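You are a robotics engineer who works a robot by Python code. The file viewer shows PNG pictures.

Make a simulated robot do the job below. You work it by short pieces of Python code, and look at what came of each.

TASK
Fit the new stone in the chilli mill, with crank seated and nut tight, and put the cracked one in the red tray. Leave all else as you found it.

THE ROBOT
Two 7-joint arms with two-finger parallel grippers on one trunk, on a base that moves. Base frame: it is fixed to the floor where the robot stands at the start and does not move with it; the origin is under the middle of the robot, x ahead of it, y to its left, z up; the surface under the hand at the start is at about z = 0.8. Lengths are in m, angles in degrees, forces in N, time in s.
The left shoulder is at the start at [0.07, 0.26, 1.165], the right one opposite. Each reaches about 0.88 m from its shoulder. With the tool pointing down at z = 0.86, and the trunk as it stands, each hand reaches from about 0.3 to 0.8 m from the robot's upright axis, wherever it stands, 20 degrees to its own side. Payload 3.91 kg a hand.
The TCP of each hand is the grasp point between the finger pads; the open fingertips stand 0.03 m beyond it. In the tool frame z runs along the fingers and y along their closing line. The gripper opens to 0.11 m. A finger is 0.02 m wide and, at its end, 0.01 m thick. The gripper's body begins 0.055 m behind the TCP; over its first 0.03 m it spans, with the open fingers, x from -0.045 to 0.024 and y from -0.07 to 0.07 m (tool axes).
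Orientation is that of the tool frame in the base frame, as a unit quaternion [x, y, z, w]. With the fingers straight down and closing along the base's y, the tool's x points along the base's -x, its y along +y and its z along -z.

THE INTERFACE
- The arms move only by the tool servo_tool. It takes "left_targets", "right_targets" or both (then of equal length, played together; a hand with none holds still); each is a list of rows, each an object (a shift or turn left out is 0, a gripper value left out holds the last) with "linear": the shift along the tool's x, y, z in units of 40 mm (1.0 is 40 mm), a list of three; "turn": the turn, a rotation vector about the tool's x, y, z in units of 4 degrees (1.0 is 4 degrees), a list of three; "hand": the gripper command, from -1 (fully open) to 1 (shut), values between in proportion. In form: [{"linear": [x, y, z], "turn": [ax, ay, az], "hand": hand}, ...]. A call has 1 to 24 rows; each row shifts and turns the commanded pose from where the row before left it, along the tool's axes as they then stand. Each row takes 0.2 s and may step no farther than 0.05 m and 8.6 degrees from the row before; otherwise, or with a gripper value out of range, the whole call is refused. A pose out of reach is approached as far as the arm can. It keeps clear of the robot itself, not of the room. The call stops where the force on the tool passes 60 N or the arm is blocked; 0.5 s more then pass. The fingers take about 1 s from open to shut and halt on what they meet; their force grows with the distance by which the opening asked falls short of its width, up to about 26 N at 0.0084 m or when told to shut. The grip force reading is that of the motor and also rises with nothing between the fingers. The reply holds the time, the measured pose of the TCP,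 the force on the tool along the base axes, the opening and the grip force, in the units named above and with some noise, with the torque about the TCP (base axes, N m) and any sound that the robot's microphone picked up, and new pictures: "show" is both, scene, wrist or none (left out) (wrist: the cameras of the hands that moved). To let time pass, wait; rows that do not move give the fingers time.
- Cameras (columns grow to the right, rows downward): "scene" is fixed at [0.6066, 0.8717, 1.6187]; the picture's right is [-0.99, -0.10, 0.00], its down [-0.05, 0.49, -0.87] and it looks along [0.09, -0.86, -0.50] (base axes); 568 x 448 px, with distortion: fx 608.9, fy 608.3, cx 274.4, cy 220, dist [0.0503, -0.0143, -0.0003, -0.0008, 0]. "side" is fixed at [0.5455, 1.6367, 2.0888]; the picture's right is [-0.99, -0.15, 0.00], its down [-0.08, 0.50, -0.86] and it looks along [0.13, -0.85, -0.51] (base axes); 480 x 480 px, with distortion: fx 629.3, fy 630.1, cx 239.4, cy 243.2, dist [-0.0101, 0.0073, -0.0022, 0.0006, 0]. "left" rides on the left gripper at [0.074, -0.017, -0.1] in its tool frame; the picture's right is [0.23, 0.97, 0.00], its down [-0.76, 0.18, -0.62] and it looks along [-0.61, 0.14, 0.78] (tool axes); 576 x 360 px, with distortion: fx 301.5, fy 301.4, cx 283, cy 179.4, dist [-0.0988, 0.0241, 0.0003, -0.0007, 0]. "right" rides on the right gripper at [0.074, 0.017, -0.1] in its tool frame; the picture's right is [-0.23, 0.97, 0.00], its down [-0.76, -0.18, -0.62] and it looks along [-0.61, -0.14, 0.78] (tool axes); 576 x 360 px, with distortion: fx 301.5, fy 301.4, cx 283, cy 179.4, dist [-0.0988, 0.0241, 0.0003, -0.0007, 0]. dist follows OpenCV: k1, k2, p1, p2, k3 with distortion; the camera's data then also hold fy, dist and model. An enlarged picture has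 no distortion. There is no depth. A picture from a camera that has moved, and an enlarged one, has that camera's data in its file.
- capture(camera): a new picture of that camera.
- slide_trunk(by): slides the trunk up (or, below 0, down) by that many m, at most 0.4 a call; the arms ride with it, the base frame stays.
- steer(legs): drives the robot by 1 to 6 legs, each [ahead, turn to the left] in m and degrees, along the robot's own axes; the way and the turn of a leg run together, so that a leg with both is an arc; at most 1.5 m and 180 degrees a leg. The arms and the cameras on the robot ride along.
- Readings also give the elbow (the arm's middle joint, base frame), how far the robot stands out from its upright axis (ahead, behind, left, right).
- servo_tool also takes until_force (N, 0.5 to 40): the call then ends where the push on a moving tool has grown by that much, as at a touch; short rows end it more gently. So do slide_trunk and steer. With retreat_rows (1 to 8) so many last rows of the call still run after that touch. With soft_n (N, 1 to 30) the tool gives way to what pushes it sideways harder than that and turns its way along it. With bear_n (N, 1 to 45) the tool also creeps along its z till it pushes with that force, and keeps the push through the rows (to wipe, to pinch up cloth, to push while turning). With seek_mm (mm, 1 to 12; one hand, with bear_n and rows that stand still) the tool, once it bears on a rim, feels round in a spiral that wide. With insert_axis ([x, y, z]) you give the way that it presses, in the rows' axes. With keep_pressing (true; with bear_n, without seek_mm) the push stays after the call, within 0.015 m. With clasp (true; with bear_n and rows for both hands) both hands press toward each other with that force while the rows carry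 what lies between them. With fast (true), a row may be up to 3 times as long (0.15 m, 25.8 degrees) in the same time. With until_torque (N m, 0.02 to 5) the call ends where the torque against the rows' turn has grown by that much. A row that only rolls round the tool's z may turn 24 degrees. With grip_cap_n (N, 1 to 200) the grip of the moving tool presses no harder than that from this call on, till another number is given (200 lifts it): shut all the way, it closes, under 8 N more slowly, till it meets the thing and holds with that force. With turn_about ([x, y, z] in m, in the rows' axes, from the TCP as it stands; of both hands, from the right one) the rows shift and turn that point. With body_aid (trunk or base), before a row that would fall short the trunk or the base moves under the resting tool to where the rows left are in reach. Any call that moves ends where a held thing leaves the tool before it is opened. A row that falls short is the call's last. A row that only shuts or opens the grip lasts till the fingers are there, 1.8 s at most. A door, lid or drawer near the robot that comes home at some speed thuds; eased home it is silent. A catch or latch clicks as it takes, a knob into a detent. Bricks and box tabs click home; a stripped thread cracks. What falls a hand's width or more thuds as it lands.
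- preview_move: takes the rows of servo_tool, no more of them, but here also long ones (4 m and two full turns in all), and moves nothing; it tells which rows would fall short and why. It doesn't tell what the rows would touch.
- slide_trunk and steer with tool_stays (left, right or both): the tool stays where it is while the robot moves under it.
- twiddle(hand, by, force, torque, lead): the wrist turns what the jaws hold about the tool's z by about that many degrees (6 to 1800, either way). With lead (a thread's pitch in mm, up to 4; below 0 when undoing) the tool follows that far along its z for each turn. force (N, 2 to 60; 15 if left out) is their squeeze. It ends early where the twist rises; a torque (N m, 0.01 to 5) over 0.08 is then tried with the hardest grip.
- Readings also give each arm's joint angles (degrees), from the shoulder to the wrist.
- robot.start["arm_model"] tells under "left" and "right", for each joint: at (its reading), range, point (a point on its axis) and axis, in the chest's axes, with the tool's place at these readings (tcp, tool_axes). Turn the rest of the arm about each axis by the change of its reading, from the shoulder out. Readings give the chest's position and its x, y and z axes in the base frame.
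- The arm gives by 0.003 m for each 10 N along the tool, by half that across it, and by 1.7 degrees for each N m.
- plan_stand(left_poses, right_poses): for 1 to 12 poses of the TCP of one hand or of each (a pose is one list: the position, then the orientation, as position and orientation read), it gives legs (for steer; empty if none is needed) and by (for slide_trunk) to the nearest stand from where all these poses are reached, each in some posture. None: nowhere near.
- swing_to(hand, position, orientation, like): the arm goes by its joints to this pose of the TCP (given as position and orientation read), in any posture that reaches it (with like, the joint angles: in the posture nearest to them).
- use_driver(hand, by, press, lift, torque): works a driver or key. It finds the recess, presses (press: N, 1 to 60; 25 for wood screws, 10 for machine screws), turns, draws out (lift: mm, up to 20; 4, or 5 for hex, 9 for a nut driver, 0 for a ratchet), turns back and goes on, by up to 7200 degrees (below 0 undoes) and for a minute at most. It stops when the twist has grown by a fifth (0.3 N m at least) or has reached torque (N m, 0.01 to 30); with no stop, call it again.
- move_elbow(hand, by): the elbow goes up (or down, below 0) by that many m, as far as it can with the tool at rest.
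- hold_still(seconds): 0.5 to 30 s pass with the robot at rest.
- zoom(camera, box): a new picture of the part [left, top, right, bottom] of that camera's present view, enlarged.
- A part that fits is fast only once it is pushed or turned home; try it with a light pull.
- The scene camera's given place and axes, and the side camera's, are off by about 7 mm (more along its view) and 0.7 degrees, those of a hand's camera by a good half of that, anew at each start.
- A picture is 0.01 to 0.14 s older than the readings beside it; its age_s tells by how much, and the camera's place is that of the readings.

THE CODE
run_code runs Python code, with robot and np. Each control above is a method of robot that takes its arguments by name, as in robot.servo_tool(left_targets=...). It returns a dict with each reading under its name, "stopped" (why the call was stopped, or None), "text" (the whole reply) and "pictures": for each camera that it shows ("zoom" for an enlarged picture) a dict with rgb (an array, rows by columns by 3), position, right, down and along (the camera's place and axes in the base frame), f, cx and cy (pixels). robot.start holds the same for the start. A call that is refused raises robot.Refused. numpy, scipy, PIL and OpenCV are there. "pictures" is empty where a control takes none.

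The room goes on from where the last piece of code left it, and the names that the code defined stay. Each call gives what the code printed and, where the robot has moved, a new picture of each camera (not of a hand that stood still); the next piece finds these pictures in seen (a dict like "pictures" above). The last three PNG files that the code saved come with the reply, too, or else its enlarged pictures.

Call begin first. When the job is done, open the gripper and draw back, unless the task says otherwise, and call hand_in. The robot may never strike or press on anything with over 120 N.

Request:
begin()

```text
The code runs in /workdir/runs/start0.
t: 0.0
left_position: [0.5877, 0.2374, 1.046]
left_orientation: [0.0, 1.0, 0.0, 0.001]
left_ft_force: [0.5, -0.3, -0.5]
left_moment: [0.0, 0.01, 0.01]
left_grip_width: 0.1098
left_gripper_force: 0.1
left_joint angles: [116.9, 23.4, -111.6, 81.6, -83.6, 25.7, 145.0]
left_elbow: [0.398, 0.3859, 1.3159]
right_position: [0.4506, -0.2956, 1.0943]
right_orientation: [0.0, 1.0, 0.0, 0.0]
right_ft_force: [0.9, 0.5, -0.1]
right_moment: [0.0, 0.01, 0.0]
right_grip_width: 0.1099
right_gripper_force: 0.1
right_joint angles: [131.5, 41.6, -110.5, 117.4, -83.6, 30.6, 162.0]
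right_elbow: [0.3058, -0.4887, 1.3579]
trunk travel left (down, up): [-0.675, 0.265]
robot x, y, heading: [-0.0011, -0.0037, 0.0]
stands out: [0.641, 0.284, 0.464, 0.565]
chest position: [0.0008, -0.0005, 1.1646]
chest axes: [[1.0, 0.0, -0.0002], [0.0, 1.0, 0.0], [0.0002, 0.0, 1.0]]
at 0 s; pictures: scene, right, left, side
```

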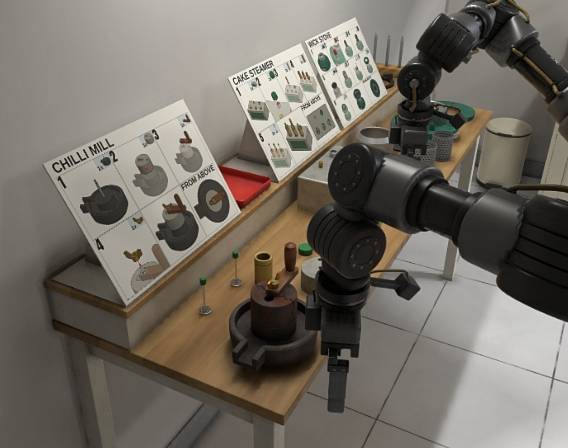

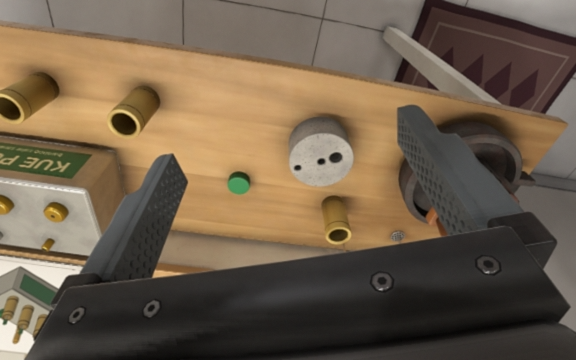

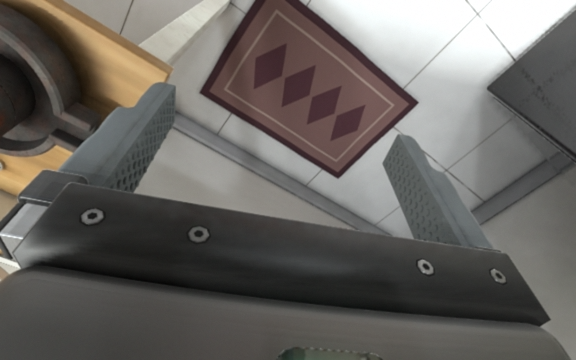

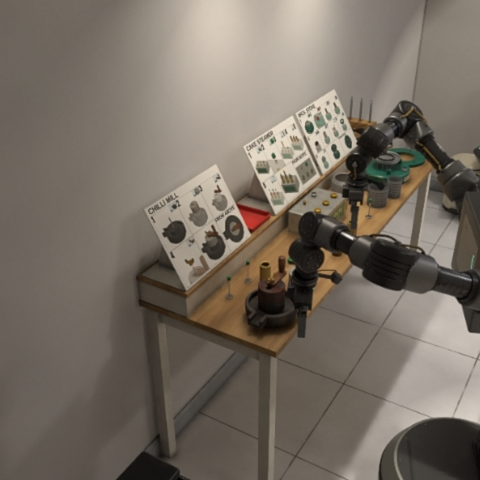

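```python
from PIL import Image
def sv(p,name,scale=1):
    im=Image.fromarray(p['rgb'] if isinstance(p,dict) else p)
    if scale!=1: im=im.resize((int(im.width*scale),int(im.height*scale)),Image.LANCZOS)
    im.save(name)
r=robot.zoom(camera='scene',box=[35,90,250,310]); sv(r['pictures']['zoom'],'a.png',1.5)
r=robot.zoom(camera='scene',box=[185,225,345,385]); sv(r['pictures']['zoom'],'b.png',1.5)
print(r['pictures']['zoom']['rgb'].shape, r.keys())
print(robot.start['arm_model'])
print({k:v for k,v in r['pictures']['zoom'].items() if k!='rgb'})
```

```text
(447, 568, 3) dict_keys(['stopped', 'text', '2.80 times; it has an f, cx and cy of its own', 'pictures'])
{'left': {'at': [116.9, 23.38, -111.62, 81.64, -83.65, 25.75, 145.01], 'range': [[-66.0, 170.0], [-23.0, 147.0], [-147.0, 147.0], [2.0, 144.0], [-84.0, 84.0], [-115.0, 115.0], [-172.0, 172.0]], 'point': [[0.0698, 0.1878, 0.0001], [0.0698, 0.2602, 0.0001], [0.1627, 0.3053, 0.0472], [0.3949, 0.3839, 0.1523], [0.5592, 0.2174, 0.1427], [0.5868, 0.2367, 0.0729], [0.5868, 0.2367, 0.0179]], 'axis': [[0.0, -1.0, 0.0], [-0.4527, 0.0, 0.8917], [-0.8185, -0.3968, -0.4155], [0.2905, 0.3381, -0.8952], [-0.7378, -0.5166, -0.4345], [-0.5735, 0.8192, -0.0003], [-0.0002, 0.0002, 1.0]], 'slides': [False, False, False, False, False, False, False], 'tcp': [0.5868, 0.2366, -0.1171], 'tool_axes': [[-1.0, 0.0, -0.0002], [0.0, 1.0, -0.0002], [0.0002, -0.0002, -1.0]]}, 'right': {'at': [131.52, 41.56, -110.49, 117.45, -83.65, 30.61, 162.03], 'range': [[-66.0, 170.0], [-23.0, 147.0], [-147.0, 147.0], [2.0, 144.0], [-84.0, 84.0], [-115.0, 115.0], [-172.0, 172.0]], 'point': [[0.0698, -0.1877, 0.0001], [0.0698, -0.2601, 0.0001], [0.1334, -0.3354, 0.0564], [0.3034, -0.4894, 0.1925], [0.4124, -0.2823, 0.1861], [0.45, -0.2945, 0.1194], [0.45, -0.2946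, 0.0644]], 'axis': [[0.0, -1.0, 0.0], [0.663, 0.0, -0.7487], [0.5602, -0.6634, 0.4961], [-0.4472, 0.2619, 0.8552], [0.8185, -0.2656, 0.5094], [0.3089, 0.9511, -0.0004], [0.0001, -0.0005, -1.0]], 'slides': [False, False, False, False, False, False, False], 'tcp': [0.45, -0.2946, -0.0706], 'tool_axes': [[-1.0, 0.0004, -0.0001], [0.0004, 1.0, -0.0005], [0.0001, -0.0005, -1.0]]}}
{'position': array([0.6066, 0.8717, 1.6187]), 'right': array([-0.9948, -0.1014,  0.    ]), 'down': array([-0.0503,  0.4932, -0.8685]), 'along': array([ 0.0881, -0.864 , -0.4957]), 'f': 1704.2, 'cx': 310.1, 'cy': -14.1, 'age_s': 0.077}
at 0 s; pictures: a.png, b.png
```

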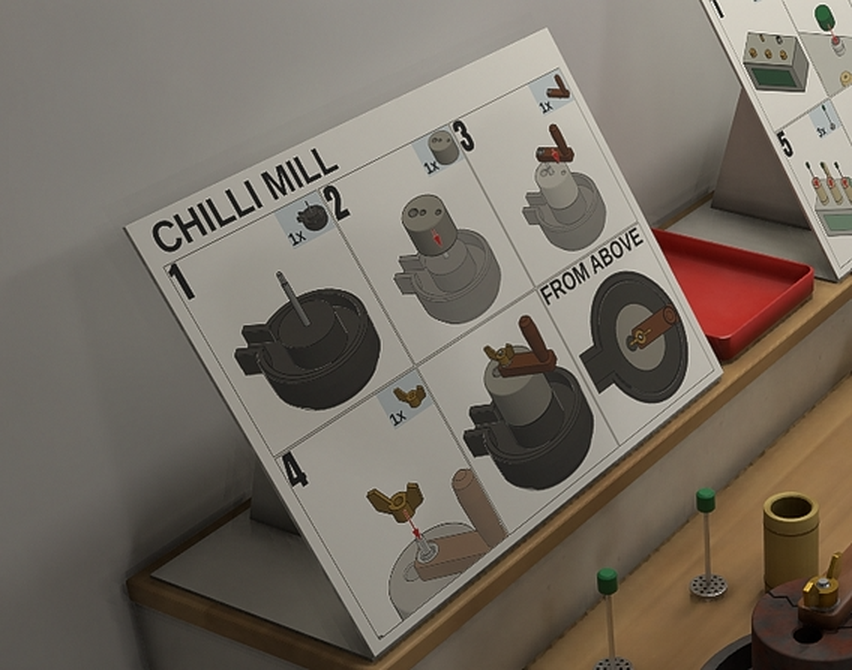

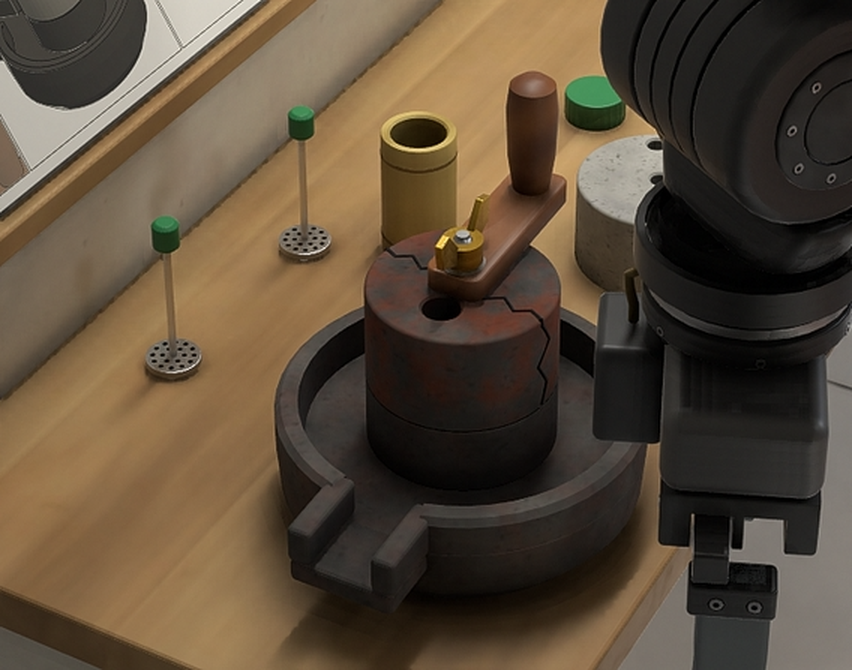

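```python
r=robot.zoom(camera='scene',box=[100,195,200,295]); sv(r['pictures']['zoom'],'a.png',1.5)
r=robot.zoom(camera='scene',box=[125,105,235,215]); sv(r['pictures']['zoom'],'b.png',1.5)
r=robot.zoom(camera='scene',box=[240,235,315,310]); sv(r['pictures']['zoom'],'c.png',1.5)
```

```text
at 0 s; pictures: a.png, b.png, c.png
```

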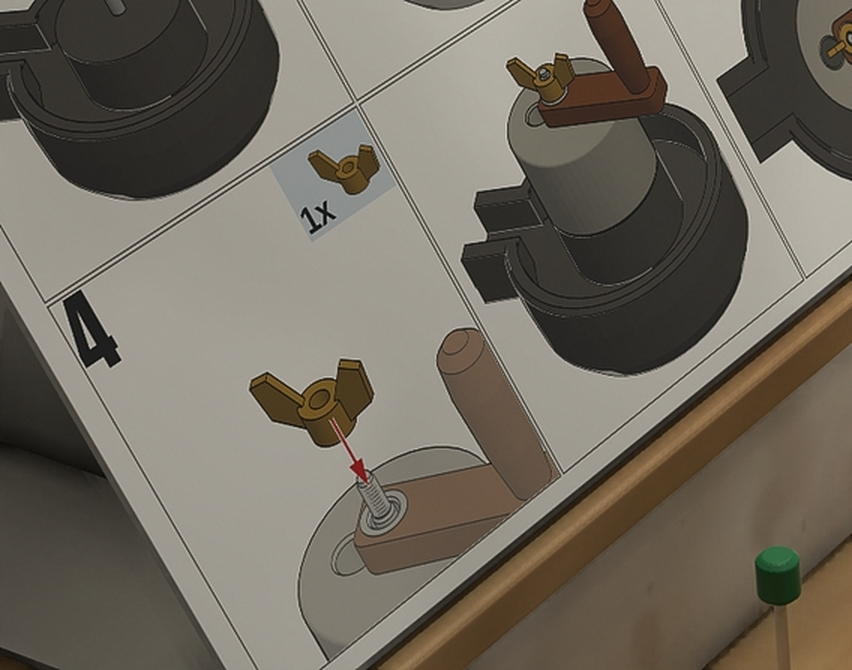

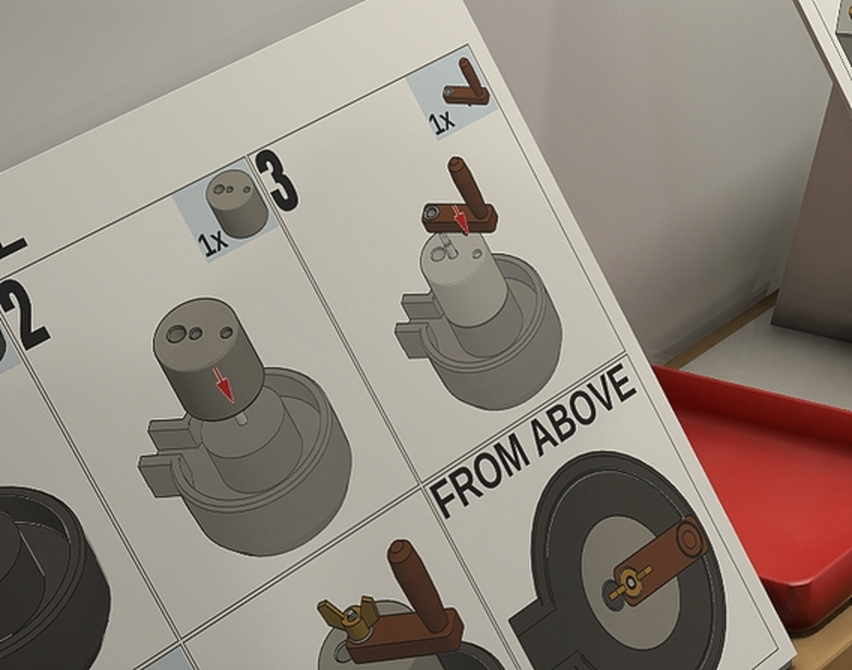

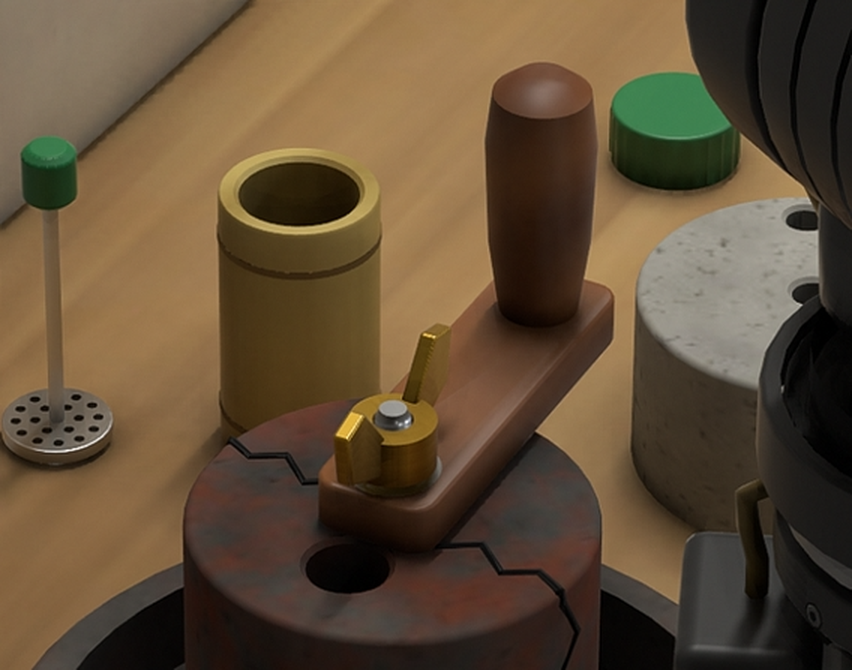

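```python
import cv2
from scipy.spatial.transform import Rotation as Rot
np.set_printoptions(precision=4,suppress=True)
P0=robot.start['pictures']
for k,p in P0.items(): print(k,{a:b for a,b in p.items() if a!='rgb'})
def ray(p,u,v):
    fx=p['f']; fy=p.get('fy',fx)
    if p.get('dist') is not None:
        K=np.array([[fx,0,p['cx']],[0,fy,p['cy']],[0,0,1.]])
        x,y=cv2.undistortPointsIter(np.array([[[u,v]]],float),K,np.array(p['dist'],float),None,None,(3,50,1e-9))[0,0]
    else:
        x=(u-p['cx'])/fx; y=(v-p['cy'])/fy
    d=np.array(p['along'])+x*np.array(p['right'])+y*np.array(p['down'])
    return np.array(p['position'],float),d/np.linalg.norm(d)
def onz(p,u,v,z):
    o,d=ray(p,u,v); return o+d*(z-o[2])/d[2]
def proj(p,X):
    X=np.atleast_2d(np.array(X,float))-np.array(p['position'])
    c=np.stack([X@np.array(p['right']),X@np.array(p['down']),X@np.array(p['along'])],1)
    x=c[:,0]/c[:,2]; y=c[:,1]/c[:,2]
    if p.get('dist') is not None:
        k1,k2,p1,p2,k3=p['dist']; r2=x*x+y*y; k=1+k1*r2+k2*r2**2+k3*r2**3
        x,y=x*k+2*p1*x*y+p2*(r2+2*x*x), y*k+p1*(r2+2*y*y)+2*p2*x*y
    return np.stack([p['f']*x+p['cx'],p.get('fy',p['f'])*y+p['cy']],1)
def tri(obs):
    A=np.zeros((3,3));b=np.zeros(3);R=[]
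    for p,u,v in obs:
        o,d=ray(p,u,v);M=np.eye(3)-np.outer(d,d);A+=M;b+=M@o;R.append((o,M))
    X=np.linalg.solve(A,b)
    return X,np.array([np.linalg.norm(M@(X-o)) for o,M in R])
S=P0['scene'];Rr=P0['right'];L=P0['left'];Sd=P0['side']
print('green cap',tri([(S,305,247),(Rr,239,183)]))
print('tube top',tri([(S,263,256),(Rr,338,235)]))
print('corner',tri([(S,283,416),(Rr,567,121),(L,171,66)]))
for n,u,v,z in [('corner',283,416,.8),('front far',490,111,.8),('nut',273,282,.93),('tray',240,185,.9),('back',132,347,.8)]:
    print(n,onz(S,u,v,z))
print('newstone',onz(Rr,321,161,0.85))
```

```text
scene {'position': array([0.6066, 0.8717, 1.6187]), 'right': array([-0.9948, -0.1014,  0.    ]), 'down': array([-0.0503,  0.4932, -0.8685]), 'along': array([ 0.0881, -0.864 , -0.4957]), 'f': 608.9, 'cx': 274.4, 'cy': 220.0, 'fy': 608.3, 'dist': array([ 0.0503, -0.0143, -0.0003, -0.0008,  0.    ]), 'model': 'radial', 'age_s': 0.077}
right {'position': array([ 0.3775, -0.2786,  1.1953]), 'right': array([ 0.2284,  0.9736, -0.0024]), 'down': array([ 0.7627, -0.1774,  0.6219]), 'along': array([ 0.605 , -0.1438, -0.7831]), 'f': 301.5, 'cx': 283.0, 'cy': 179.4, 'fy': 301.4, 'dist': array([-0.0988,  0.0241,  0.0003, -0.0007,  0.    ]), 'model': 'radial', 'age_s': 0.025}
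left {'position': array([0.5144, 0.22  , 1.147 ]), 'right': array([-0.2266,  0.9739, -0.0008]), 'down': array([0.7624, 0.1778, 0.6222]), 'along': array([ 0.6062,  0.1403, -0.7829]), 'f': 301.5, 'cx': 283.0, 'cy': 179.4, 'fy': 301.4, 'dist': array([-0.0988,  0.0241,  0.0003, -0.0007,  0.    ]), 'model': 'radial', 'age_s': 0.029}
side {'position': array([0.5455, 1.6367, 2.0888]), 'right': array([-0.9886, -0.1507,  0.    ]), 'down': array([-0.0762,  0.4997, -0.8628]), 'along': array([ 0.1301, -0.853 , -0.5055]), 'f': 629.3, 'cx': 239.4, 'cy': 243.2, 'fy': 630.1, 'dist': array([-0.0101,  0.0073, -0.0022,  0.0006,  0.    ]), 'model': 'radial', 'age_s': 0.116}
green cap (array([ 0.6638, -0.4206,  0.8072]), array([0.0038, 0.0038]))
tube top (array([ 0.7526, -0.2754,  0.8707]), array([0.0057, 0.0057]))
corner (array([0.666 , 0.1131, 0.7894]), array([0.0027, 0.0096, 0.0117]))
corner [0.6678 0.1238 0.8   ]
front far [-0.0001 -1.4976  0.8   ]
nut [ 0.7071 -0.0874  0.93  ]
tray [ 0.8439 -0.5579  0.9   ]
back [ 0.9808 -0.0218  0.8   ]
newstone [ 0.6243 -0.2828  0.85  ]
at 0 s; pictures: none, as the robot has not moved
```

```python
r=robot.zoom(camera='side',box=[240,200,480,480]); sv(r['pictures']['zoom'],'a.png',1.5)
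r=robot.zoom(camera='scene',box=[180,110,340,250]); sv(r['pictures']['zoom'],'b.png',1.5)
r=robot.zoom(camera='right',box=[200,90,540,270]); sv(r['pictures']['zoom'],'c.png',1.5)
print({k:v for k,v in robot.start.items() if k not in('pictures','text','arm_model')})
```

```text
{'stopped': None, 't': 0.0, 'left_position': [0.5877, 0.2374, 1.046], 'left_orientation': [0.0, 1.0, 0.0, 0.001], 'left_ft_force': [0.5, -0.3, -0.5], 'left_moment': [0.0, 0.01, 0.01], 'left_grip_width': 0.1098, 'left_gripper_force': 0.1, 'left_joint angles': [116.9, 23.4, -111.6, 81.6, -83.6, 25.7, 145.0], 'left_elbow': [0.398, 0.3859, 1.3159], 'right_position': [0.4506, -0.2956, 1.0943], 'right_orientation': [0.0, 1.0, 0.0, 0.0], 'right_ft_force': [0.9, 0.5, -0.1], 'right_moment': [0.0, 0.01, 0.0], 'right_grip_width': 0.1099, 'right_gripper_force': 0.1, 'right_joint angles': [131.5, 41.6, -110.5, 117.4, -83.6, 30.6, 162.0], 'right_elbow': [0.3058, -0.4887, 1.3579], 'trunk travel left (down, up)': [-0.675, 0.265], 'robot x, y, heading': [-0.0011, -0.0037, 0.0], 'stands out': [0.641, 0.284, 0.464, 0.565], 'chest position': [0.0008, -0.0005, 1.1646], 'chest axes': [[1.0, 0.0, -0.0002], [0.0, 1.0, 0.0], [0.0002, 0.0, 1.0]]}
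at 0 s; pictures: a.png, b.png, c.png
```

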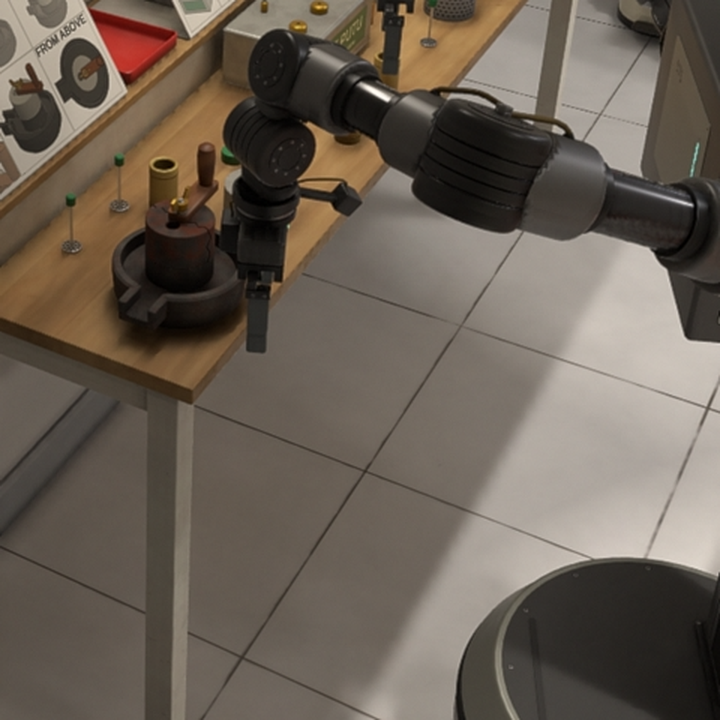

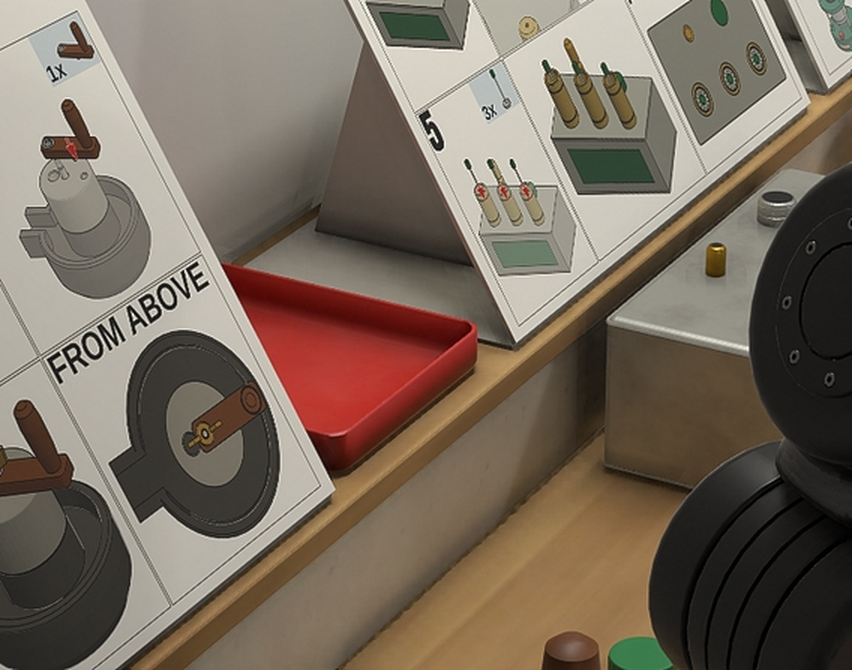

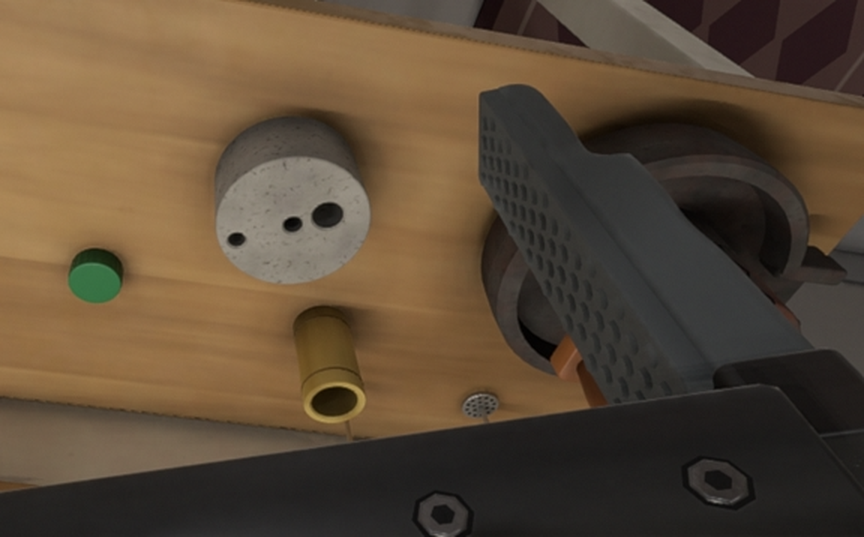

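```python
AM=robot.start['arm_model']
ST=dict(robot.start)
def upd(r):
    for k,v in r.items():
        if k not in('pictures',): ST[k]=v
    return r
def pose(h): return np.array(ST[h+'_position'],float),Rot.from_quat(ST[h+'_orientation'])
def show(h=None):
    for k in ([h] if h else ['left','right']):
        p,R=pose(k)
        print(k,'p',p,'zax',R.apply([0,0,1]),'yaw %.1f'%yaw_of(R),'F',ST[k+'_ft_force'],'M',ST[k+'_moment'],'w',ST[k+'_grip_width'],'gf',ST[k+'_gripper_force'],'q',ST[k+'_joint angles'])
    print('t',ST['t'],'stopped',ST['stopped'])
def yaw_of(R):
    y=R.apply([0,1,0]); return np.degrees(np.arctan2(-y[0],y[1]))
def down(yaw,tilt=0):
    # tool down, yaw about base z; tilt>0: fingers point forward
    return Rot.from_euler('z',yaw,degrees=True)*Rot.from_euler('y',-tilt,degrees=True)*Rot.from_quat([0,1,0,0])
def fk(h,q):
    m=AM[h]; p=np.array(m['tcp']); R=np.array(m['tool_axes']).T
    for i in range(6,-1,-1):
        Q=Rot.from_rotvec(np.array(m['axis'][i])*np.radians(q[i]-m['at'][i])).as_matrix()
        c=np.array(m['point'][i]); p=c+Q@(p-c); R=Q@R
    return p,R
def rows_between(p0,R0,p1,R1,step=0.03,astep=6,n=None,hand=None):
    rv=(R0.inv()*R1).as_rotvec(degrees=True)
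    if n is None: n=max(1,int(np.ceil(max(np.linalg.norm(p1-p0)/step,np.linalg.norm(rv)/astep)-1e-6)))
    rows=[];R=R0
    for i in range(n):
        row={'linear':(R.inv().apply((p1-p0)/n)/0.04).tolist(),'turn':(rv/n/4).tolist()}
        if hand is not None: row['hand']=hand
        rows.append(row); R=R*Rot.from_rotvec(rv/n,degrees=True)
    return rows
def servo(h,rows,**kw):
    return upd(robot.servo_tool(**{h+'_targets':rows},**kw))
def move(h,p=None,R=None,d=None,step=0.03,astep=6,hand=None,**kw):
    p0,R0=pose(h)
    p1=p0 if p is None else np.array(p,float)
    if d is not None: p1=p1+np.array(d,float)
    R1=R0 if R is None else R
    rows=rows_between(p0,R0,p1,R1,step,astep,hand=hand)
    for i in range(0,len(rows),24):
        r=servo(h,rows[i:i+24],**kw)
        if r['stopped']: print('STOP',r['stopped']); break
    p2,R2=pose(h)
    e=np.linalg.norm(p2-p1); ea=np.degrees((R2.inv()*R1).magnitude())
    if (e>0.003 or ea>1.5) and not r['stopped']: print('off by',p2-p1,ea, [l for l in r['text'].split('\n') if ':' not in l[:24]])
    return r
def prev(h,p,R):
    p0,R0=pose(h)
    r=robot.preview_move(**{h+'_targets':rows_between(p0,R0,np.array(p,float),R,n=12)})
    print(r['text'])
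def gw(w): return float(np.clip(1-2*w/0.11,-1,1))
def grip(h,w=None,**kw):
    return servo(h,[{'hand':1.0 if w is None else gw(w)}],**kw)
r=upd(robot.slide_trunk(by=0.10)); show()
r=upd(robot.steer(legs=[[0.19,0],[0,-22.4]])); print(r['text'])
```

```text
left p [0.5879 0.2365 1.1469] zax [ 0.  0. -1.] yaw -0.0 F [0.5, -0.1, -0.3] M [0.03, 0.0, 0.03] w 0.1098 gf 0.1 q [117.0, 23.3, -111.6, 81.5, -83.8, 25.9, 144.9]
right p [ 0.4511 -0.2949  1.1931] zax [-0.002  0.    -1.   ] yaw -0.0 F [0.1, 0.4, -0.1] M [0.01, -0.01, 0.03] w 0.1099 gf 0.0 q [131.6, 41.6, -110.4, 117.4, -83.8, 30.7, 161.9]
t 1.8 stopped None
t: 4.8
left_position: [0.8221, -0.0042, 1.1466]
left_orientation: [0.195, 0.981, -0.001, 0.0]
left_ft_force: [0.1, -0.6, 0.1]
left_moment: [0.02, 0.02, -0.01]
left_grip_width: 0.1098
left_gripper_force: 0.1
left_joint angles: [117.0, 23.4, -111.6, 81.4, -83.9, 25.9, 144.8]
left_elbow: [0.7007, 0.1993, 1.4162]
right_position: [0.4919, -0.443, 1.1957]
right_orientation: [0.196, 0.981, 0.0, 0.0]
right_ft_force: [-0.8, 0.7, 0.1]
right_moment: [-0.01, -0.02, -0.01]
right_grip_width: 0.1099
right_gripper_force: 0.0
right_joint angles: [131.6, 41.5, -110.2, 117.4, -83.9, 30.8, 162.0]
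right_elbow: [0.2805, -0.5654, 1.457]
trunk travel left (down, up): [-0.774, 0.166]
robot x, y, heading: [0.1876, 0.0012, -22.5]
stands out: [0.64, 0.284, 0.466, 0.563]
chest position: [0.1892, 0.0015, 1.2633]
chest axes: [[0.9235, -0.3835, 0.0001], [0.3835, 0.9235, -0.0012], [0.0004, 0.0012, 1.0]]
at 5 s; pictures: scene, right, left, side
```

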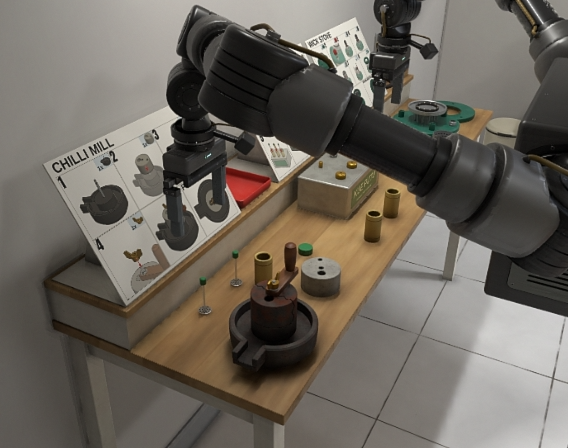

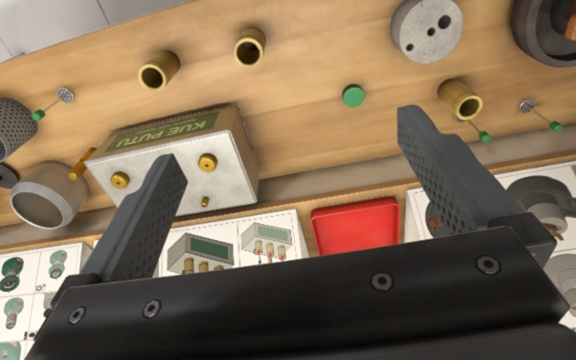

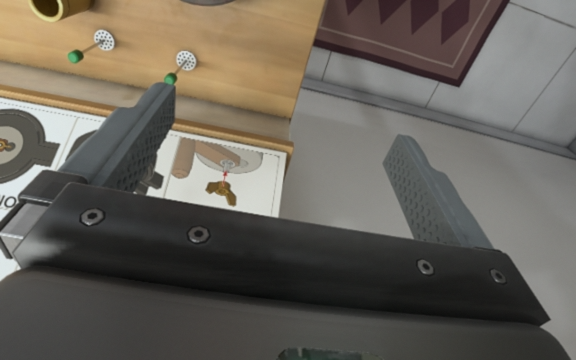

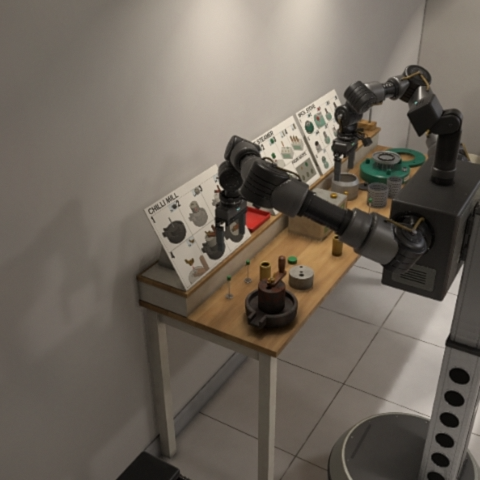

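```python
S1=seen['scene'];R1=seen['right'];L1=seen['left']
HD=-22.5
nn=np.array([np.cos(np.radians(HD)),np.sin(np.radians(HD)),0]);tt=np.array([-nn[1],nn[0],0]);zz=np.array([0,0,1.])
def B(n,t,z): return n*nn+t*tt+z*zz
def toB(p): return np.array([p@nn,p@tt,p[2]])
for nm,o in [('stone ctr',[(S1,321,267),(R1,431,32),(Rr,321,161)]),('cap',[(S1,305,247),(R1,353,96),(Rr,239,183)]),('tube',[(S1,263,256),(R1,468,107),(Rr,338,235)]),
  ('trayFR',[(S1,270,178),(R1,312,211)]),('trayFL',[(S1,241,201),(R1,397,198)]),('pin1',[(S1,236,254),(R1,485,137),(L1,75,57)]),('pin2',[(S1,203,280),(R1,556,126),(L1,171,79)])]:
    X,e=tri(o); print(nm,X,toB(X),e)
print(toB(pose('left')[0]),toB(pose('right')[0]))
move('left',B(0.62,0.20,1.10),down(HD)); show('left')
r=robot.zoom(camera='left',box=[150,0,420,200]); sv(r['pictures']['zoom'],'a.png',1.5)
```

```text
stone ctr [ 0.6233 -0.2807  0.8454] [ 0.6833 -0.0208  0.8454] [0.0067 0.0029 0.0041]
cap [ 0.6649 -0.4208  0.8074] [ 0.7753 -0.1343  0.8074] [0.0049 0.0022 0.0029]
tube [ 0.7535 -0.2756  0.871 ] [0.8016 0.0337 0.871 ] [0.0066 0.0019 0.0048]
trayFR [ 0.7652 -0.5756  0.915 ] [ 0.9272 -0.2389  0.915 ] [0.0011 0.0011]
trayFL [ 0.823  -0.4393  0.9157] [ 0.9285 -0.0909  0.9157] [0.0001 0.0001]
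pin1 [ 0.811  -0.2661  0.8779] [0.8511 0.0645 0.8779] [0.0048 0.009  0.005 ]
pin2 [ 0.8622 -0.1571  0.8777] [0.8567 0.1848 0.8777] [0.0027 0.0078 0.006 ]
[0.7611 0.3107 1.1466] [ 0.624  -0.221   1.1957]
off by [0.0598 0.015  0.0173] 0.014948588616194775 ['left hand out of reach, approached as far as the arm can: row 5 (row 5: joint 5, 7 at its end (1 is at the shoulder); short by 0.013 m and 0.0 degrees)', "left joints allow a turn about the tool's z of: [350.0, 0.0]", 'trunk travel left (down, up): [-0.774, 0.166]']
left p [ 0.7091 -0.0375  1.1173] zax [ 0.  0. -1.] yaw -22.5 F [-0.7, -0.7, 0.6] M [-0.02, 0.04, 0.01] w 0.1098 gf 0.2 q [112.7, 24.0, -100.1, 107.3, -83.1, 19.5, 172.7]
t 6.4 stopped None
at 6 s; pictures: scene, left, side, a.png
```

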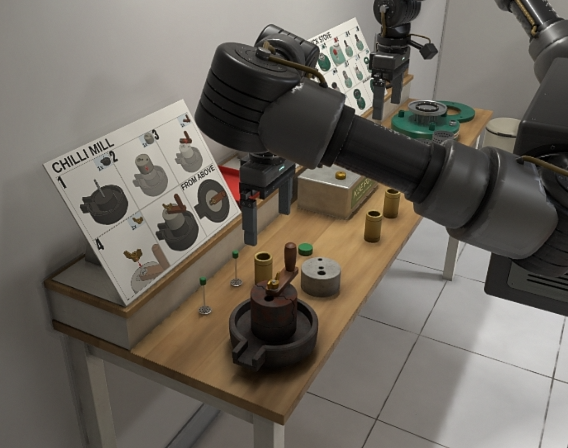

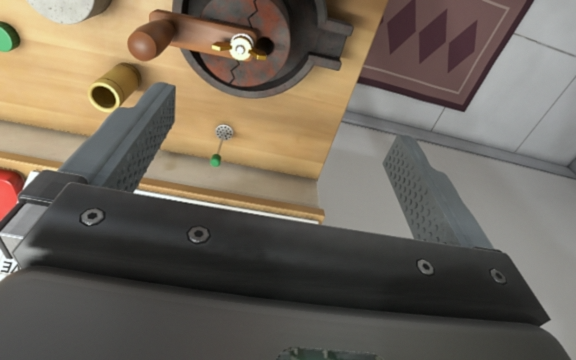

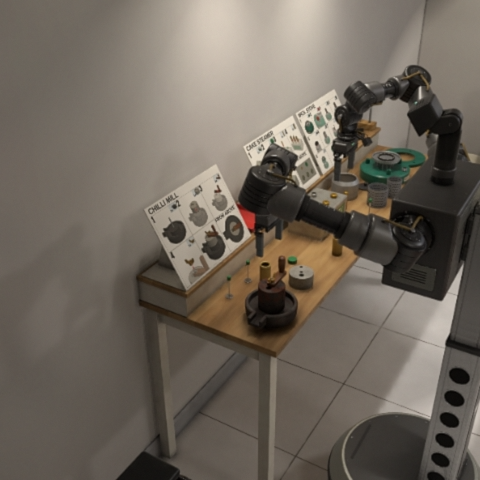

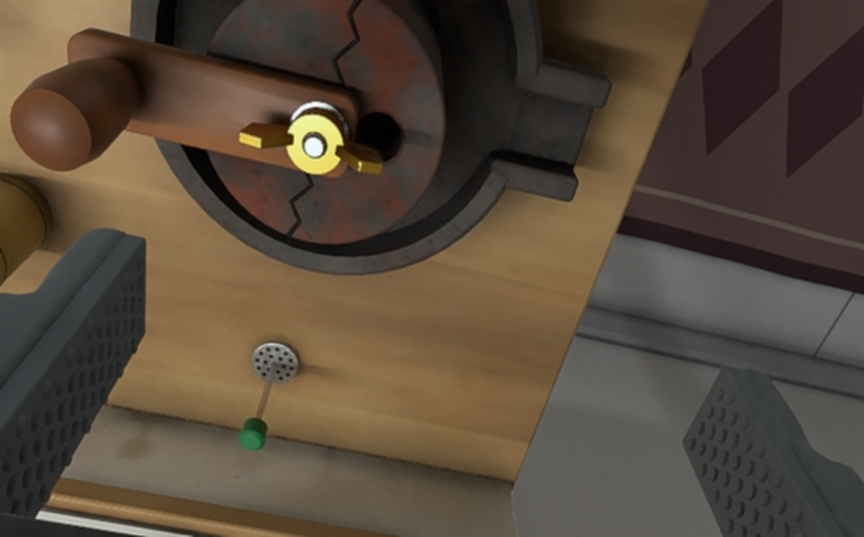

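```python
from scipy.optimize import least_squares
L2=seen['left']
def chest():
    return np.array(ST['chest position']),np.array(ST['chest axes']).T
c,C=chest(); print(C, nn)
for h in('left','right'):
    p,R=fk(h,ST[h+'_joint angles']); print(h,c+C@p-pose(h)[0], c+C.T@p-pose(h)[0])
def elbow_fk(h,q):
    m=AM[h]; p=np.array(m['point'][3])
    for i in range(2,-1,-1):
        Q=Rot.from_rotvec(np.array(m['axis'][i])*np.radians(q[i]-m['at'][i])).as_matrix()
        cc=np.array(m['point'][i]); p=cc+Q@(p-cc)
    return p
def ik(h,p,R,cpos,hd=HD,q0=None,tries=6,seed=0):
    C=Rot.from_euler('z',hd,degrees=True).as_matrix()
    pl=C.T@(np.array(p)-cpos); Rl=C.T@R.as_matrix()
    rg=np.array(AM[h]['range']); mid=rg.mean(1); hw=(rg[:,1]-rg[:,0])/2
    def f(q):
        a,Q=fk(h,q)
        return np.r_[(a-pl)*300,Rot.from_matrix(Q.T@Rl).as_rotvec()*60,((q-mid)/hw)**3*np.array([1,1,1,1,1,1,.3])*0.5]
    rs=np.random.RandomState(seed);out=[]
    for k in range(tries if q0 is None else 1):
        s=mid+hw*rs.uniform(-.7,.7,7) if q0 is None else np.clip(q0,rg[:,0]+.1,rg[:,1]-.1)
        o=least_squares(f,s,bounds=(rg[:,0],rg[:,1]),max_nfev=60)
        out.append((o.cost,np.linalg.norm(o.fun[:6])/300,o.x))
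    out.sort(key=lambda x:x[0]); return out
import time
t0=time.time()
for cz in(1.2,1.3,1.42):
  for nm,p,R in [('nut',B(.687,.188,.97),down(HD+180)),('tray',B(.98,-.165,.96),down(HD+150))]:
    o=ik('right',p,R,np.array([c[0],c[1],cz]),tries=3)[0]
    print(cz,nm,round(o[0],3),round(o[1],4),o[2].round(0),elbow_fk('right',o[2]))
print(time.time()-t0)
```

```text
[[ 0.9238  0.383  -0.0003]
 [-0.383   0.9238  0.    ]
 [ 0.0003  0.0001  1.    ]] [ 0.9239 -0.3827  0.    ]
left [0.0002 0.001  0.0003] [-0.1267  0.3808  0.    ]
right [-0.0003  0.0019  0.0003] [0.2252 0.3463 0.0001]
1.2 nut 0.176 0.0 [ 109.  -22. -118.   66.  -64.   31.    0.] [ 0.3961 -0.093   0.099 ]
1.2 tray 55.4 0.0351 [  81.   -2.   -0.   10.    0.  -85. -148.] [ 0.4483 -0.2484 -0.0273]
1.3 nut 0.189 0.0 [  94.  -23. -118.   58.  -67.   19.   -6.] [ 0.4075 -0.0869  0.0109]
1.3 tray 93.259 0.0455 [  73.   -2.   -1.   10.    0.  -75. -148.] [ 0.4408 -0.2486 -0.0797]
1.42 nut 1.006 0.0043 [ 53. -23. -40.  30. -73. -69. -66.] [ 0.3574 -0.0938 -0.1838]
1.42 tray 234.573 0.0722 [  64.   -2.   -1.   10.    0.  -61. -148.] [ 0.4227 -0.2492 -0.1395]
2.124669313430786
at 6 s; pictures: none, as the robot has not moved
```

```python
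t0=time.time()
def marg(h,q):
    rg=np.array(AM[h]['range']); return np.minimum(q-rg[:,0],rg[:,1]-q)
for bn,bt in[(0.26,0.11),(0.26,0.19),(0.32,0.12)]:
 for cz in(1.22,1.32,1.42):
  print('--',bn,bt,cz)
  for h,nm,p,R in [('right','nut',B(.687,.188,.96),down(HD)),('right','stone',B(.683,-.02,.84),down(HD)),('right','tray',B(.985,-.165,.96),down(HD)),('left','crank',B(.69,.13,.98),down(HD-30))]:
    q0=np.array([30,10,0,70,0,-70,0.]) if h=='right' else np.array([30,10,0,70,0,-70,0.])
    o=ik(h,p,R,B(bn,bt,cz),q0=q0)[0]
    print(h,nm,round(o[1],4),o[2].round(0),marg(h,o[2]).min().round(0),elbow_fk(h,o[2]).round(2))
print(time.time()-t0)
```

```text
-- 0.26 0.11 1.22
right nut 0.0826 [  22.  -20.  -39.  104.    0. -115.   43.] 0.0 [ 0.23 -0.11 -0.31]
right stone 0.0441 [   7.   -2.  -20.  118.    0. -115.   20.] 0.0 [ 0.14 -0.23 -0.37]
right tray 0.0 [  71.   -1.  -11.   28.   50. -103.  -44.] 12.0 [ 0.44 -0.24 -0.09]
left crank 0.1095 [  16.  -11.  -32.  121.    0. -115.    4.] 0.0 [ 0.2   0.17 -0.35]
-- 0.26 0.11 1.32
right nut 0.0295 [  20.  -18.  -40.   94.    0. -115.   43.] 0.0 [ 0.22 -0.12 -0.32]
right stone 0.0 [  10.    4.  -32.  104.   23. -112.   10.] 3.0 [ 0.16 -0.27 -0.37]
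right tray 0.0 [ 64.   4.   2.  26. -27. -90.  23.] 24.0 [ 0.42 -0.29 -0.14]
left crank 0.0569 [  14.   -9.  -33.  111.    0. -115.    4.] 0.0 [ 0.19  0.18 -0.35]
-- 0.26 0.11 1.42
right nut 0.0 [  21.  -15.  -50.   81.   24. -107.   28.] 8.0 [ 0.22 -0.14 -0.33]
right stone 0.0 [  5.  -2. -24.  87.  17. -93.   7.] 21.0 [ 0.13 -0.24 -0.37]
right tray 0.0136 [ 63.   1.   1.  11.   0. -71.  -1.] 9.0 [ 0.42 -0.27 -0.15]
left crank 0.0003 [  15.   -9.  -34.   98.    3. -115.    2.] 0.0 [ 0.19  0.19 -0.35]
-- 0.26 0.19 1.22
right nut 0.0974 [  17.  -12.  -34.  118.    0. -115.   36.] 0.0 [ 0.2  -0.17 -0.34]
right stone 0.046 [   4.   -0.   -8.  122.    0. -115.    8.] 0.0 [ 0.12 -0.25 -0.38]
right tray 0.0 [ 73.  11.  10.  23. -46. -99.  32.] 16.0 [ 0.43 -0.34 -0.08]
left crank 0.096 [  22.  -19.  -38.  109.    0. -115.   12.] 0.0 [ 0.23  0.12 -0.32]
-- 0.26 0.19 1.32
right nut 0.0442 [  15.  -10.  -35.  107.    0. -115.   36.] 0.0 [ 0.19 -0.17 -0.35]
right stone 0.0 [   6.    7.  -20.  107.   23. -112.   -1.] 3.0 [ 0.14 -0.29 -0.37]
right tray 0.0 [ 64.   9.   4.  26. -11. -90.   1.] 24.0 [ 0.42 -0.32 -0.14]
left crank 0.0439 [  20.  -17.  -39.   99.    0. -115.   12.] 0.0 [ 0.21  0.13 -0.33]
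-- 0.26 0.19 1.42
right nut 0.0 [  18.   -6.  -46.   93.   24. -112.   23.] 3.0 [ 0.21 -0.2  -0.35]
right stone 0.0 [  3.   1. -15.  90.  26. -93. -11.] 22.0 [ 0.12 -0.26 -0.38]
right tray 0.0183 [ 62.   7.   4.  10.   0. -70.  -8.] 8.0 [ 0.42 -0.31 -0.15]
left crank 0.0 [  22.  -13.  -50.   86.   25. -112.   -3.] 3.0 [ 0.23  0.15 -0.33]
-- 0.32 0.12 1.22
right nut 0.0969 [  14.  -15.  -46.  117.    0. -115.   48.] 0.0 [ 0.18 -0.14 -0.34]
right stone 0.048 [  -3.    1.  -22.  129.    0. -115.   22.] 0.0 [ 0.08 -0.26 -0.38]
right tray 0.029 [  52.    2.    1.   67.   -0. -115.   -2.] 0.0 [ 0.39 -0.27 -0.21]
left crank 0.1176 [  10.   -7.  -40.  131.    1. -115.   10.] 0.0 [ 0.16  0.19 -0.36]
-- 0.32 0.12 1.32
right nut 0.0437 [  13.  -13.  -46.  107.    0. -115.   48.] 0.0 [ 0.17 -0.15 -0.35]
right stone 0.0 [   3.    9.  -36.  114.   23. -113.   15.] 2.0 [ 0.11 -0.3  -0.38]
right tray 0.0 [  46.    3.   -5.   62.   16. -109.  -14.] 6.0 [ 0.36 -0.28 -0.24]
left crank 0.0643 [   7.   -6.  -39.  121.    0. -115.   10.] 0.0 [ 0.14  0.2  -0.37]
-- 0.32 0.12 1.42
right nut 0.0 [  16.  -10.  -57.   93.   23. -112.   36.] 3.0 [ 0.19 -0.17 -0.35]
right stone 0.0 [ -2.   3. -31.  97.  27. -94.   4.] 21.0 [ 0.09 -0.27 -0.38]
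right tray 0.0 [ 52.   8.  -2.  33. -50. -82.  44.] 31.0 [ 0.38 -0.31 -0.21]
left crank 0.0083 [   8.   -6.  -39.  107.    0. -115.   10.] 0.0 [ 0.14  0.2  -0.37]
4.719556570053101
at 6 s; pictures: none, as the robot has not moved
```

```python
r=upd(robot.slide_trunk(by=0.13))
r=upd(robot.steer(legs=[[0.075,0],[0,10]])); show(); print(ST['robot x, y, heading'],ST['chest position'])
c,C=chest(); H2=ST['robot x, y, heading'][2]; print(toB(c))
for h,nm,p,R in [('right','nut',B(.687,.188,.96),down(HD+90)),('right','nuthi',B(.687,.188,1.08),down(HD+90)),('right','stone',B(.683,-.02,.84),down(HD+90)),('right','tray',B(.985,-.165,.96),down(HD)),('left','crank',B(.69,.13,.98),down(HD-90)),('left','crankhi',B(.69,.13,1.08),down(HD-90))]:
    o=ik(h,p,R,c,hd=H2,q0=np.array(ST[h+'_joint angles'])*np.array([1,1,1,1,.9,1,.3]))[0]
    print(h,nm,round(o[1],4),o[2].round(0),marg(h,o[2]).min().round(0),elbow_fk(h,o[2]).round(2))
```

```text
left p [0.7774 0.0266 1.2473] zax [-0.002   0.0002 -1.    ] yaw -12.3 F [0.0, -0.2, 0.5] M [0.01, 0.01, -0.01] w 0.1098 gf 0.0 q [112.3, 24.0, -99.4, 107.2, -83.8, 19.4, 172.6]
right p [ 0.6364 -0.4132  1.3235] zax [-0.0018  0.0022 -1.    ] yaw -12.3 F [0.7, -0.9, -0.4] M [-0.01, -0.02, -0.04] w 0.1099 gf 0.1 q [131.6, 41.5, -110.2, 117.3, -83.9, 30.9, 162.0]
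t 11.0 stopped None
[0.2555, -0.0251, -12.3] [0.2582, -0.0299, 1.3945]
[0.25   0.0712 1.3945]
right nut 0.0 [  81.   -9. -115.   80.  -66.   -5.  100.] 14.0 [ 0.43 -0.17 -0.07]
right nuthi 0.0 [ 100.   -8. -115.   93.  -63.    8.  112.] 15.0 [ 0.44 -0.18  0.05]
right stone 0.0 [  61.   22. -108.   91.  -61.  -27.   77.] 23.0 [ 0.38 -0.38 -0.18]
right tray 0.0002 [  79.   10. -147.   22.  -46.   45.  137.] 0.0 [ 0.43 -0.31 -0.1 ]
left crank 0.0 [  85.   -6. -116.   88.  -65.   -4.   84.] 17.0 [ 0.44  0.19 -0.05]
left crankhi 0.0 [ 101.   -6. -115.   98.  -62.    7.   93.] 17.0 [0.44 0.19 0.06]
at 11 s; pictures: scene, right, left, side
```

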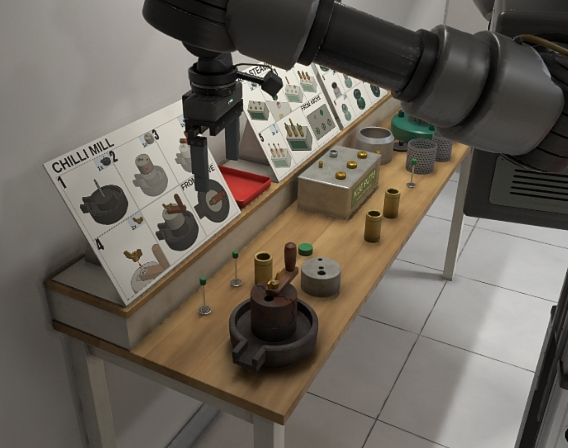

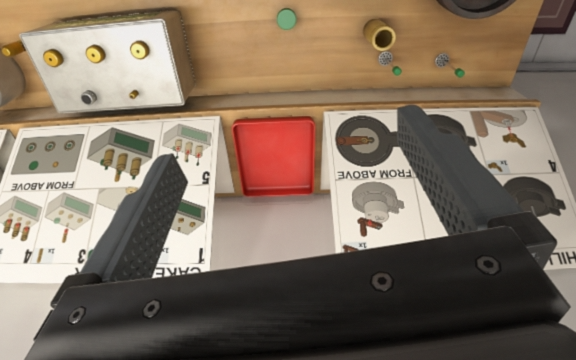

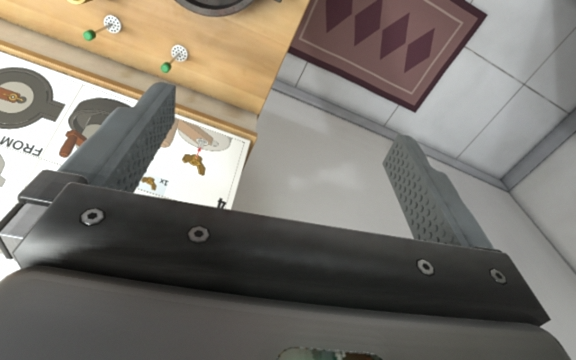

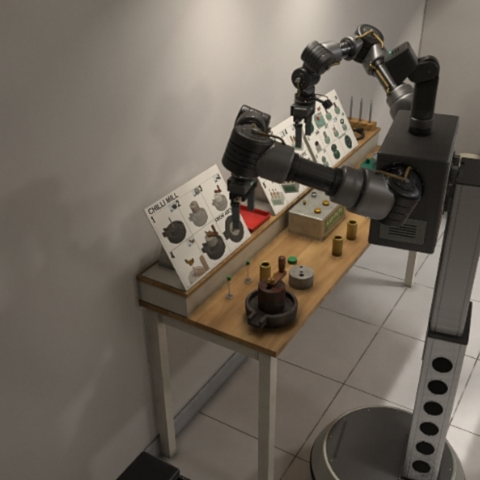

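```python
R2=seen['right']
move('left',B(0.70,0.47,1.27),down(HD-60))
move('right',B(0.66,-0.06,1.12),down(HD+90)); show()
V=[]
def cap(cam): return robot.capture(camera=cam)['pictures'][cam]
def zm(cam,box):
    return robot.zoom(camera=cam,box=[int(round(b)) for b in box])['pictures']['zoom']
def zat(cam,X,half=50,full=None):
    p=full or cap(cam); u,v=proj(p,X)[0]; H,W=p['rgb'].shape[:2]
    hw=half*W/H
    u=np.clip(u,hw,W-hw); v=np.clip(v,half,H-half)
    return zm(cam,[u-hw,v-half,u+hw,v+half])
NS=B(.683,-.021,.845)
za=zat('right',NS,60); sv(za,'a.png',2)
```

```text
left p [0.828  0.1671 1.2708] zax [-0.0013 -0.0015 -1.    ] yaw -82.6 F [0.6, -0.5, -0.1] M [-0.01, -0.01, 0.01] w 0.1098 gf 0.1 q [129.9, 36.1, -127.5, 105.3, -70.4, 27.2, 83.1]
right p [ 0.587  -0.308   1.1203] zax [-0.0028 -0.0067 -1.    ] yaw 67.4 F [-0.5, -1.0, -0.4] M [-0.01, -0.04, 0.01] w 0.1099 gf 0.0 q [108.1, 27.6, -118.8, 135.3, -64.9, -2.4, 113.4]
t 17.1 stopped None
at 17 s; pictures: scene, right, left, side, a.png
```

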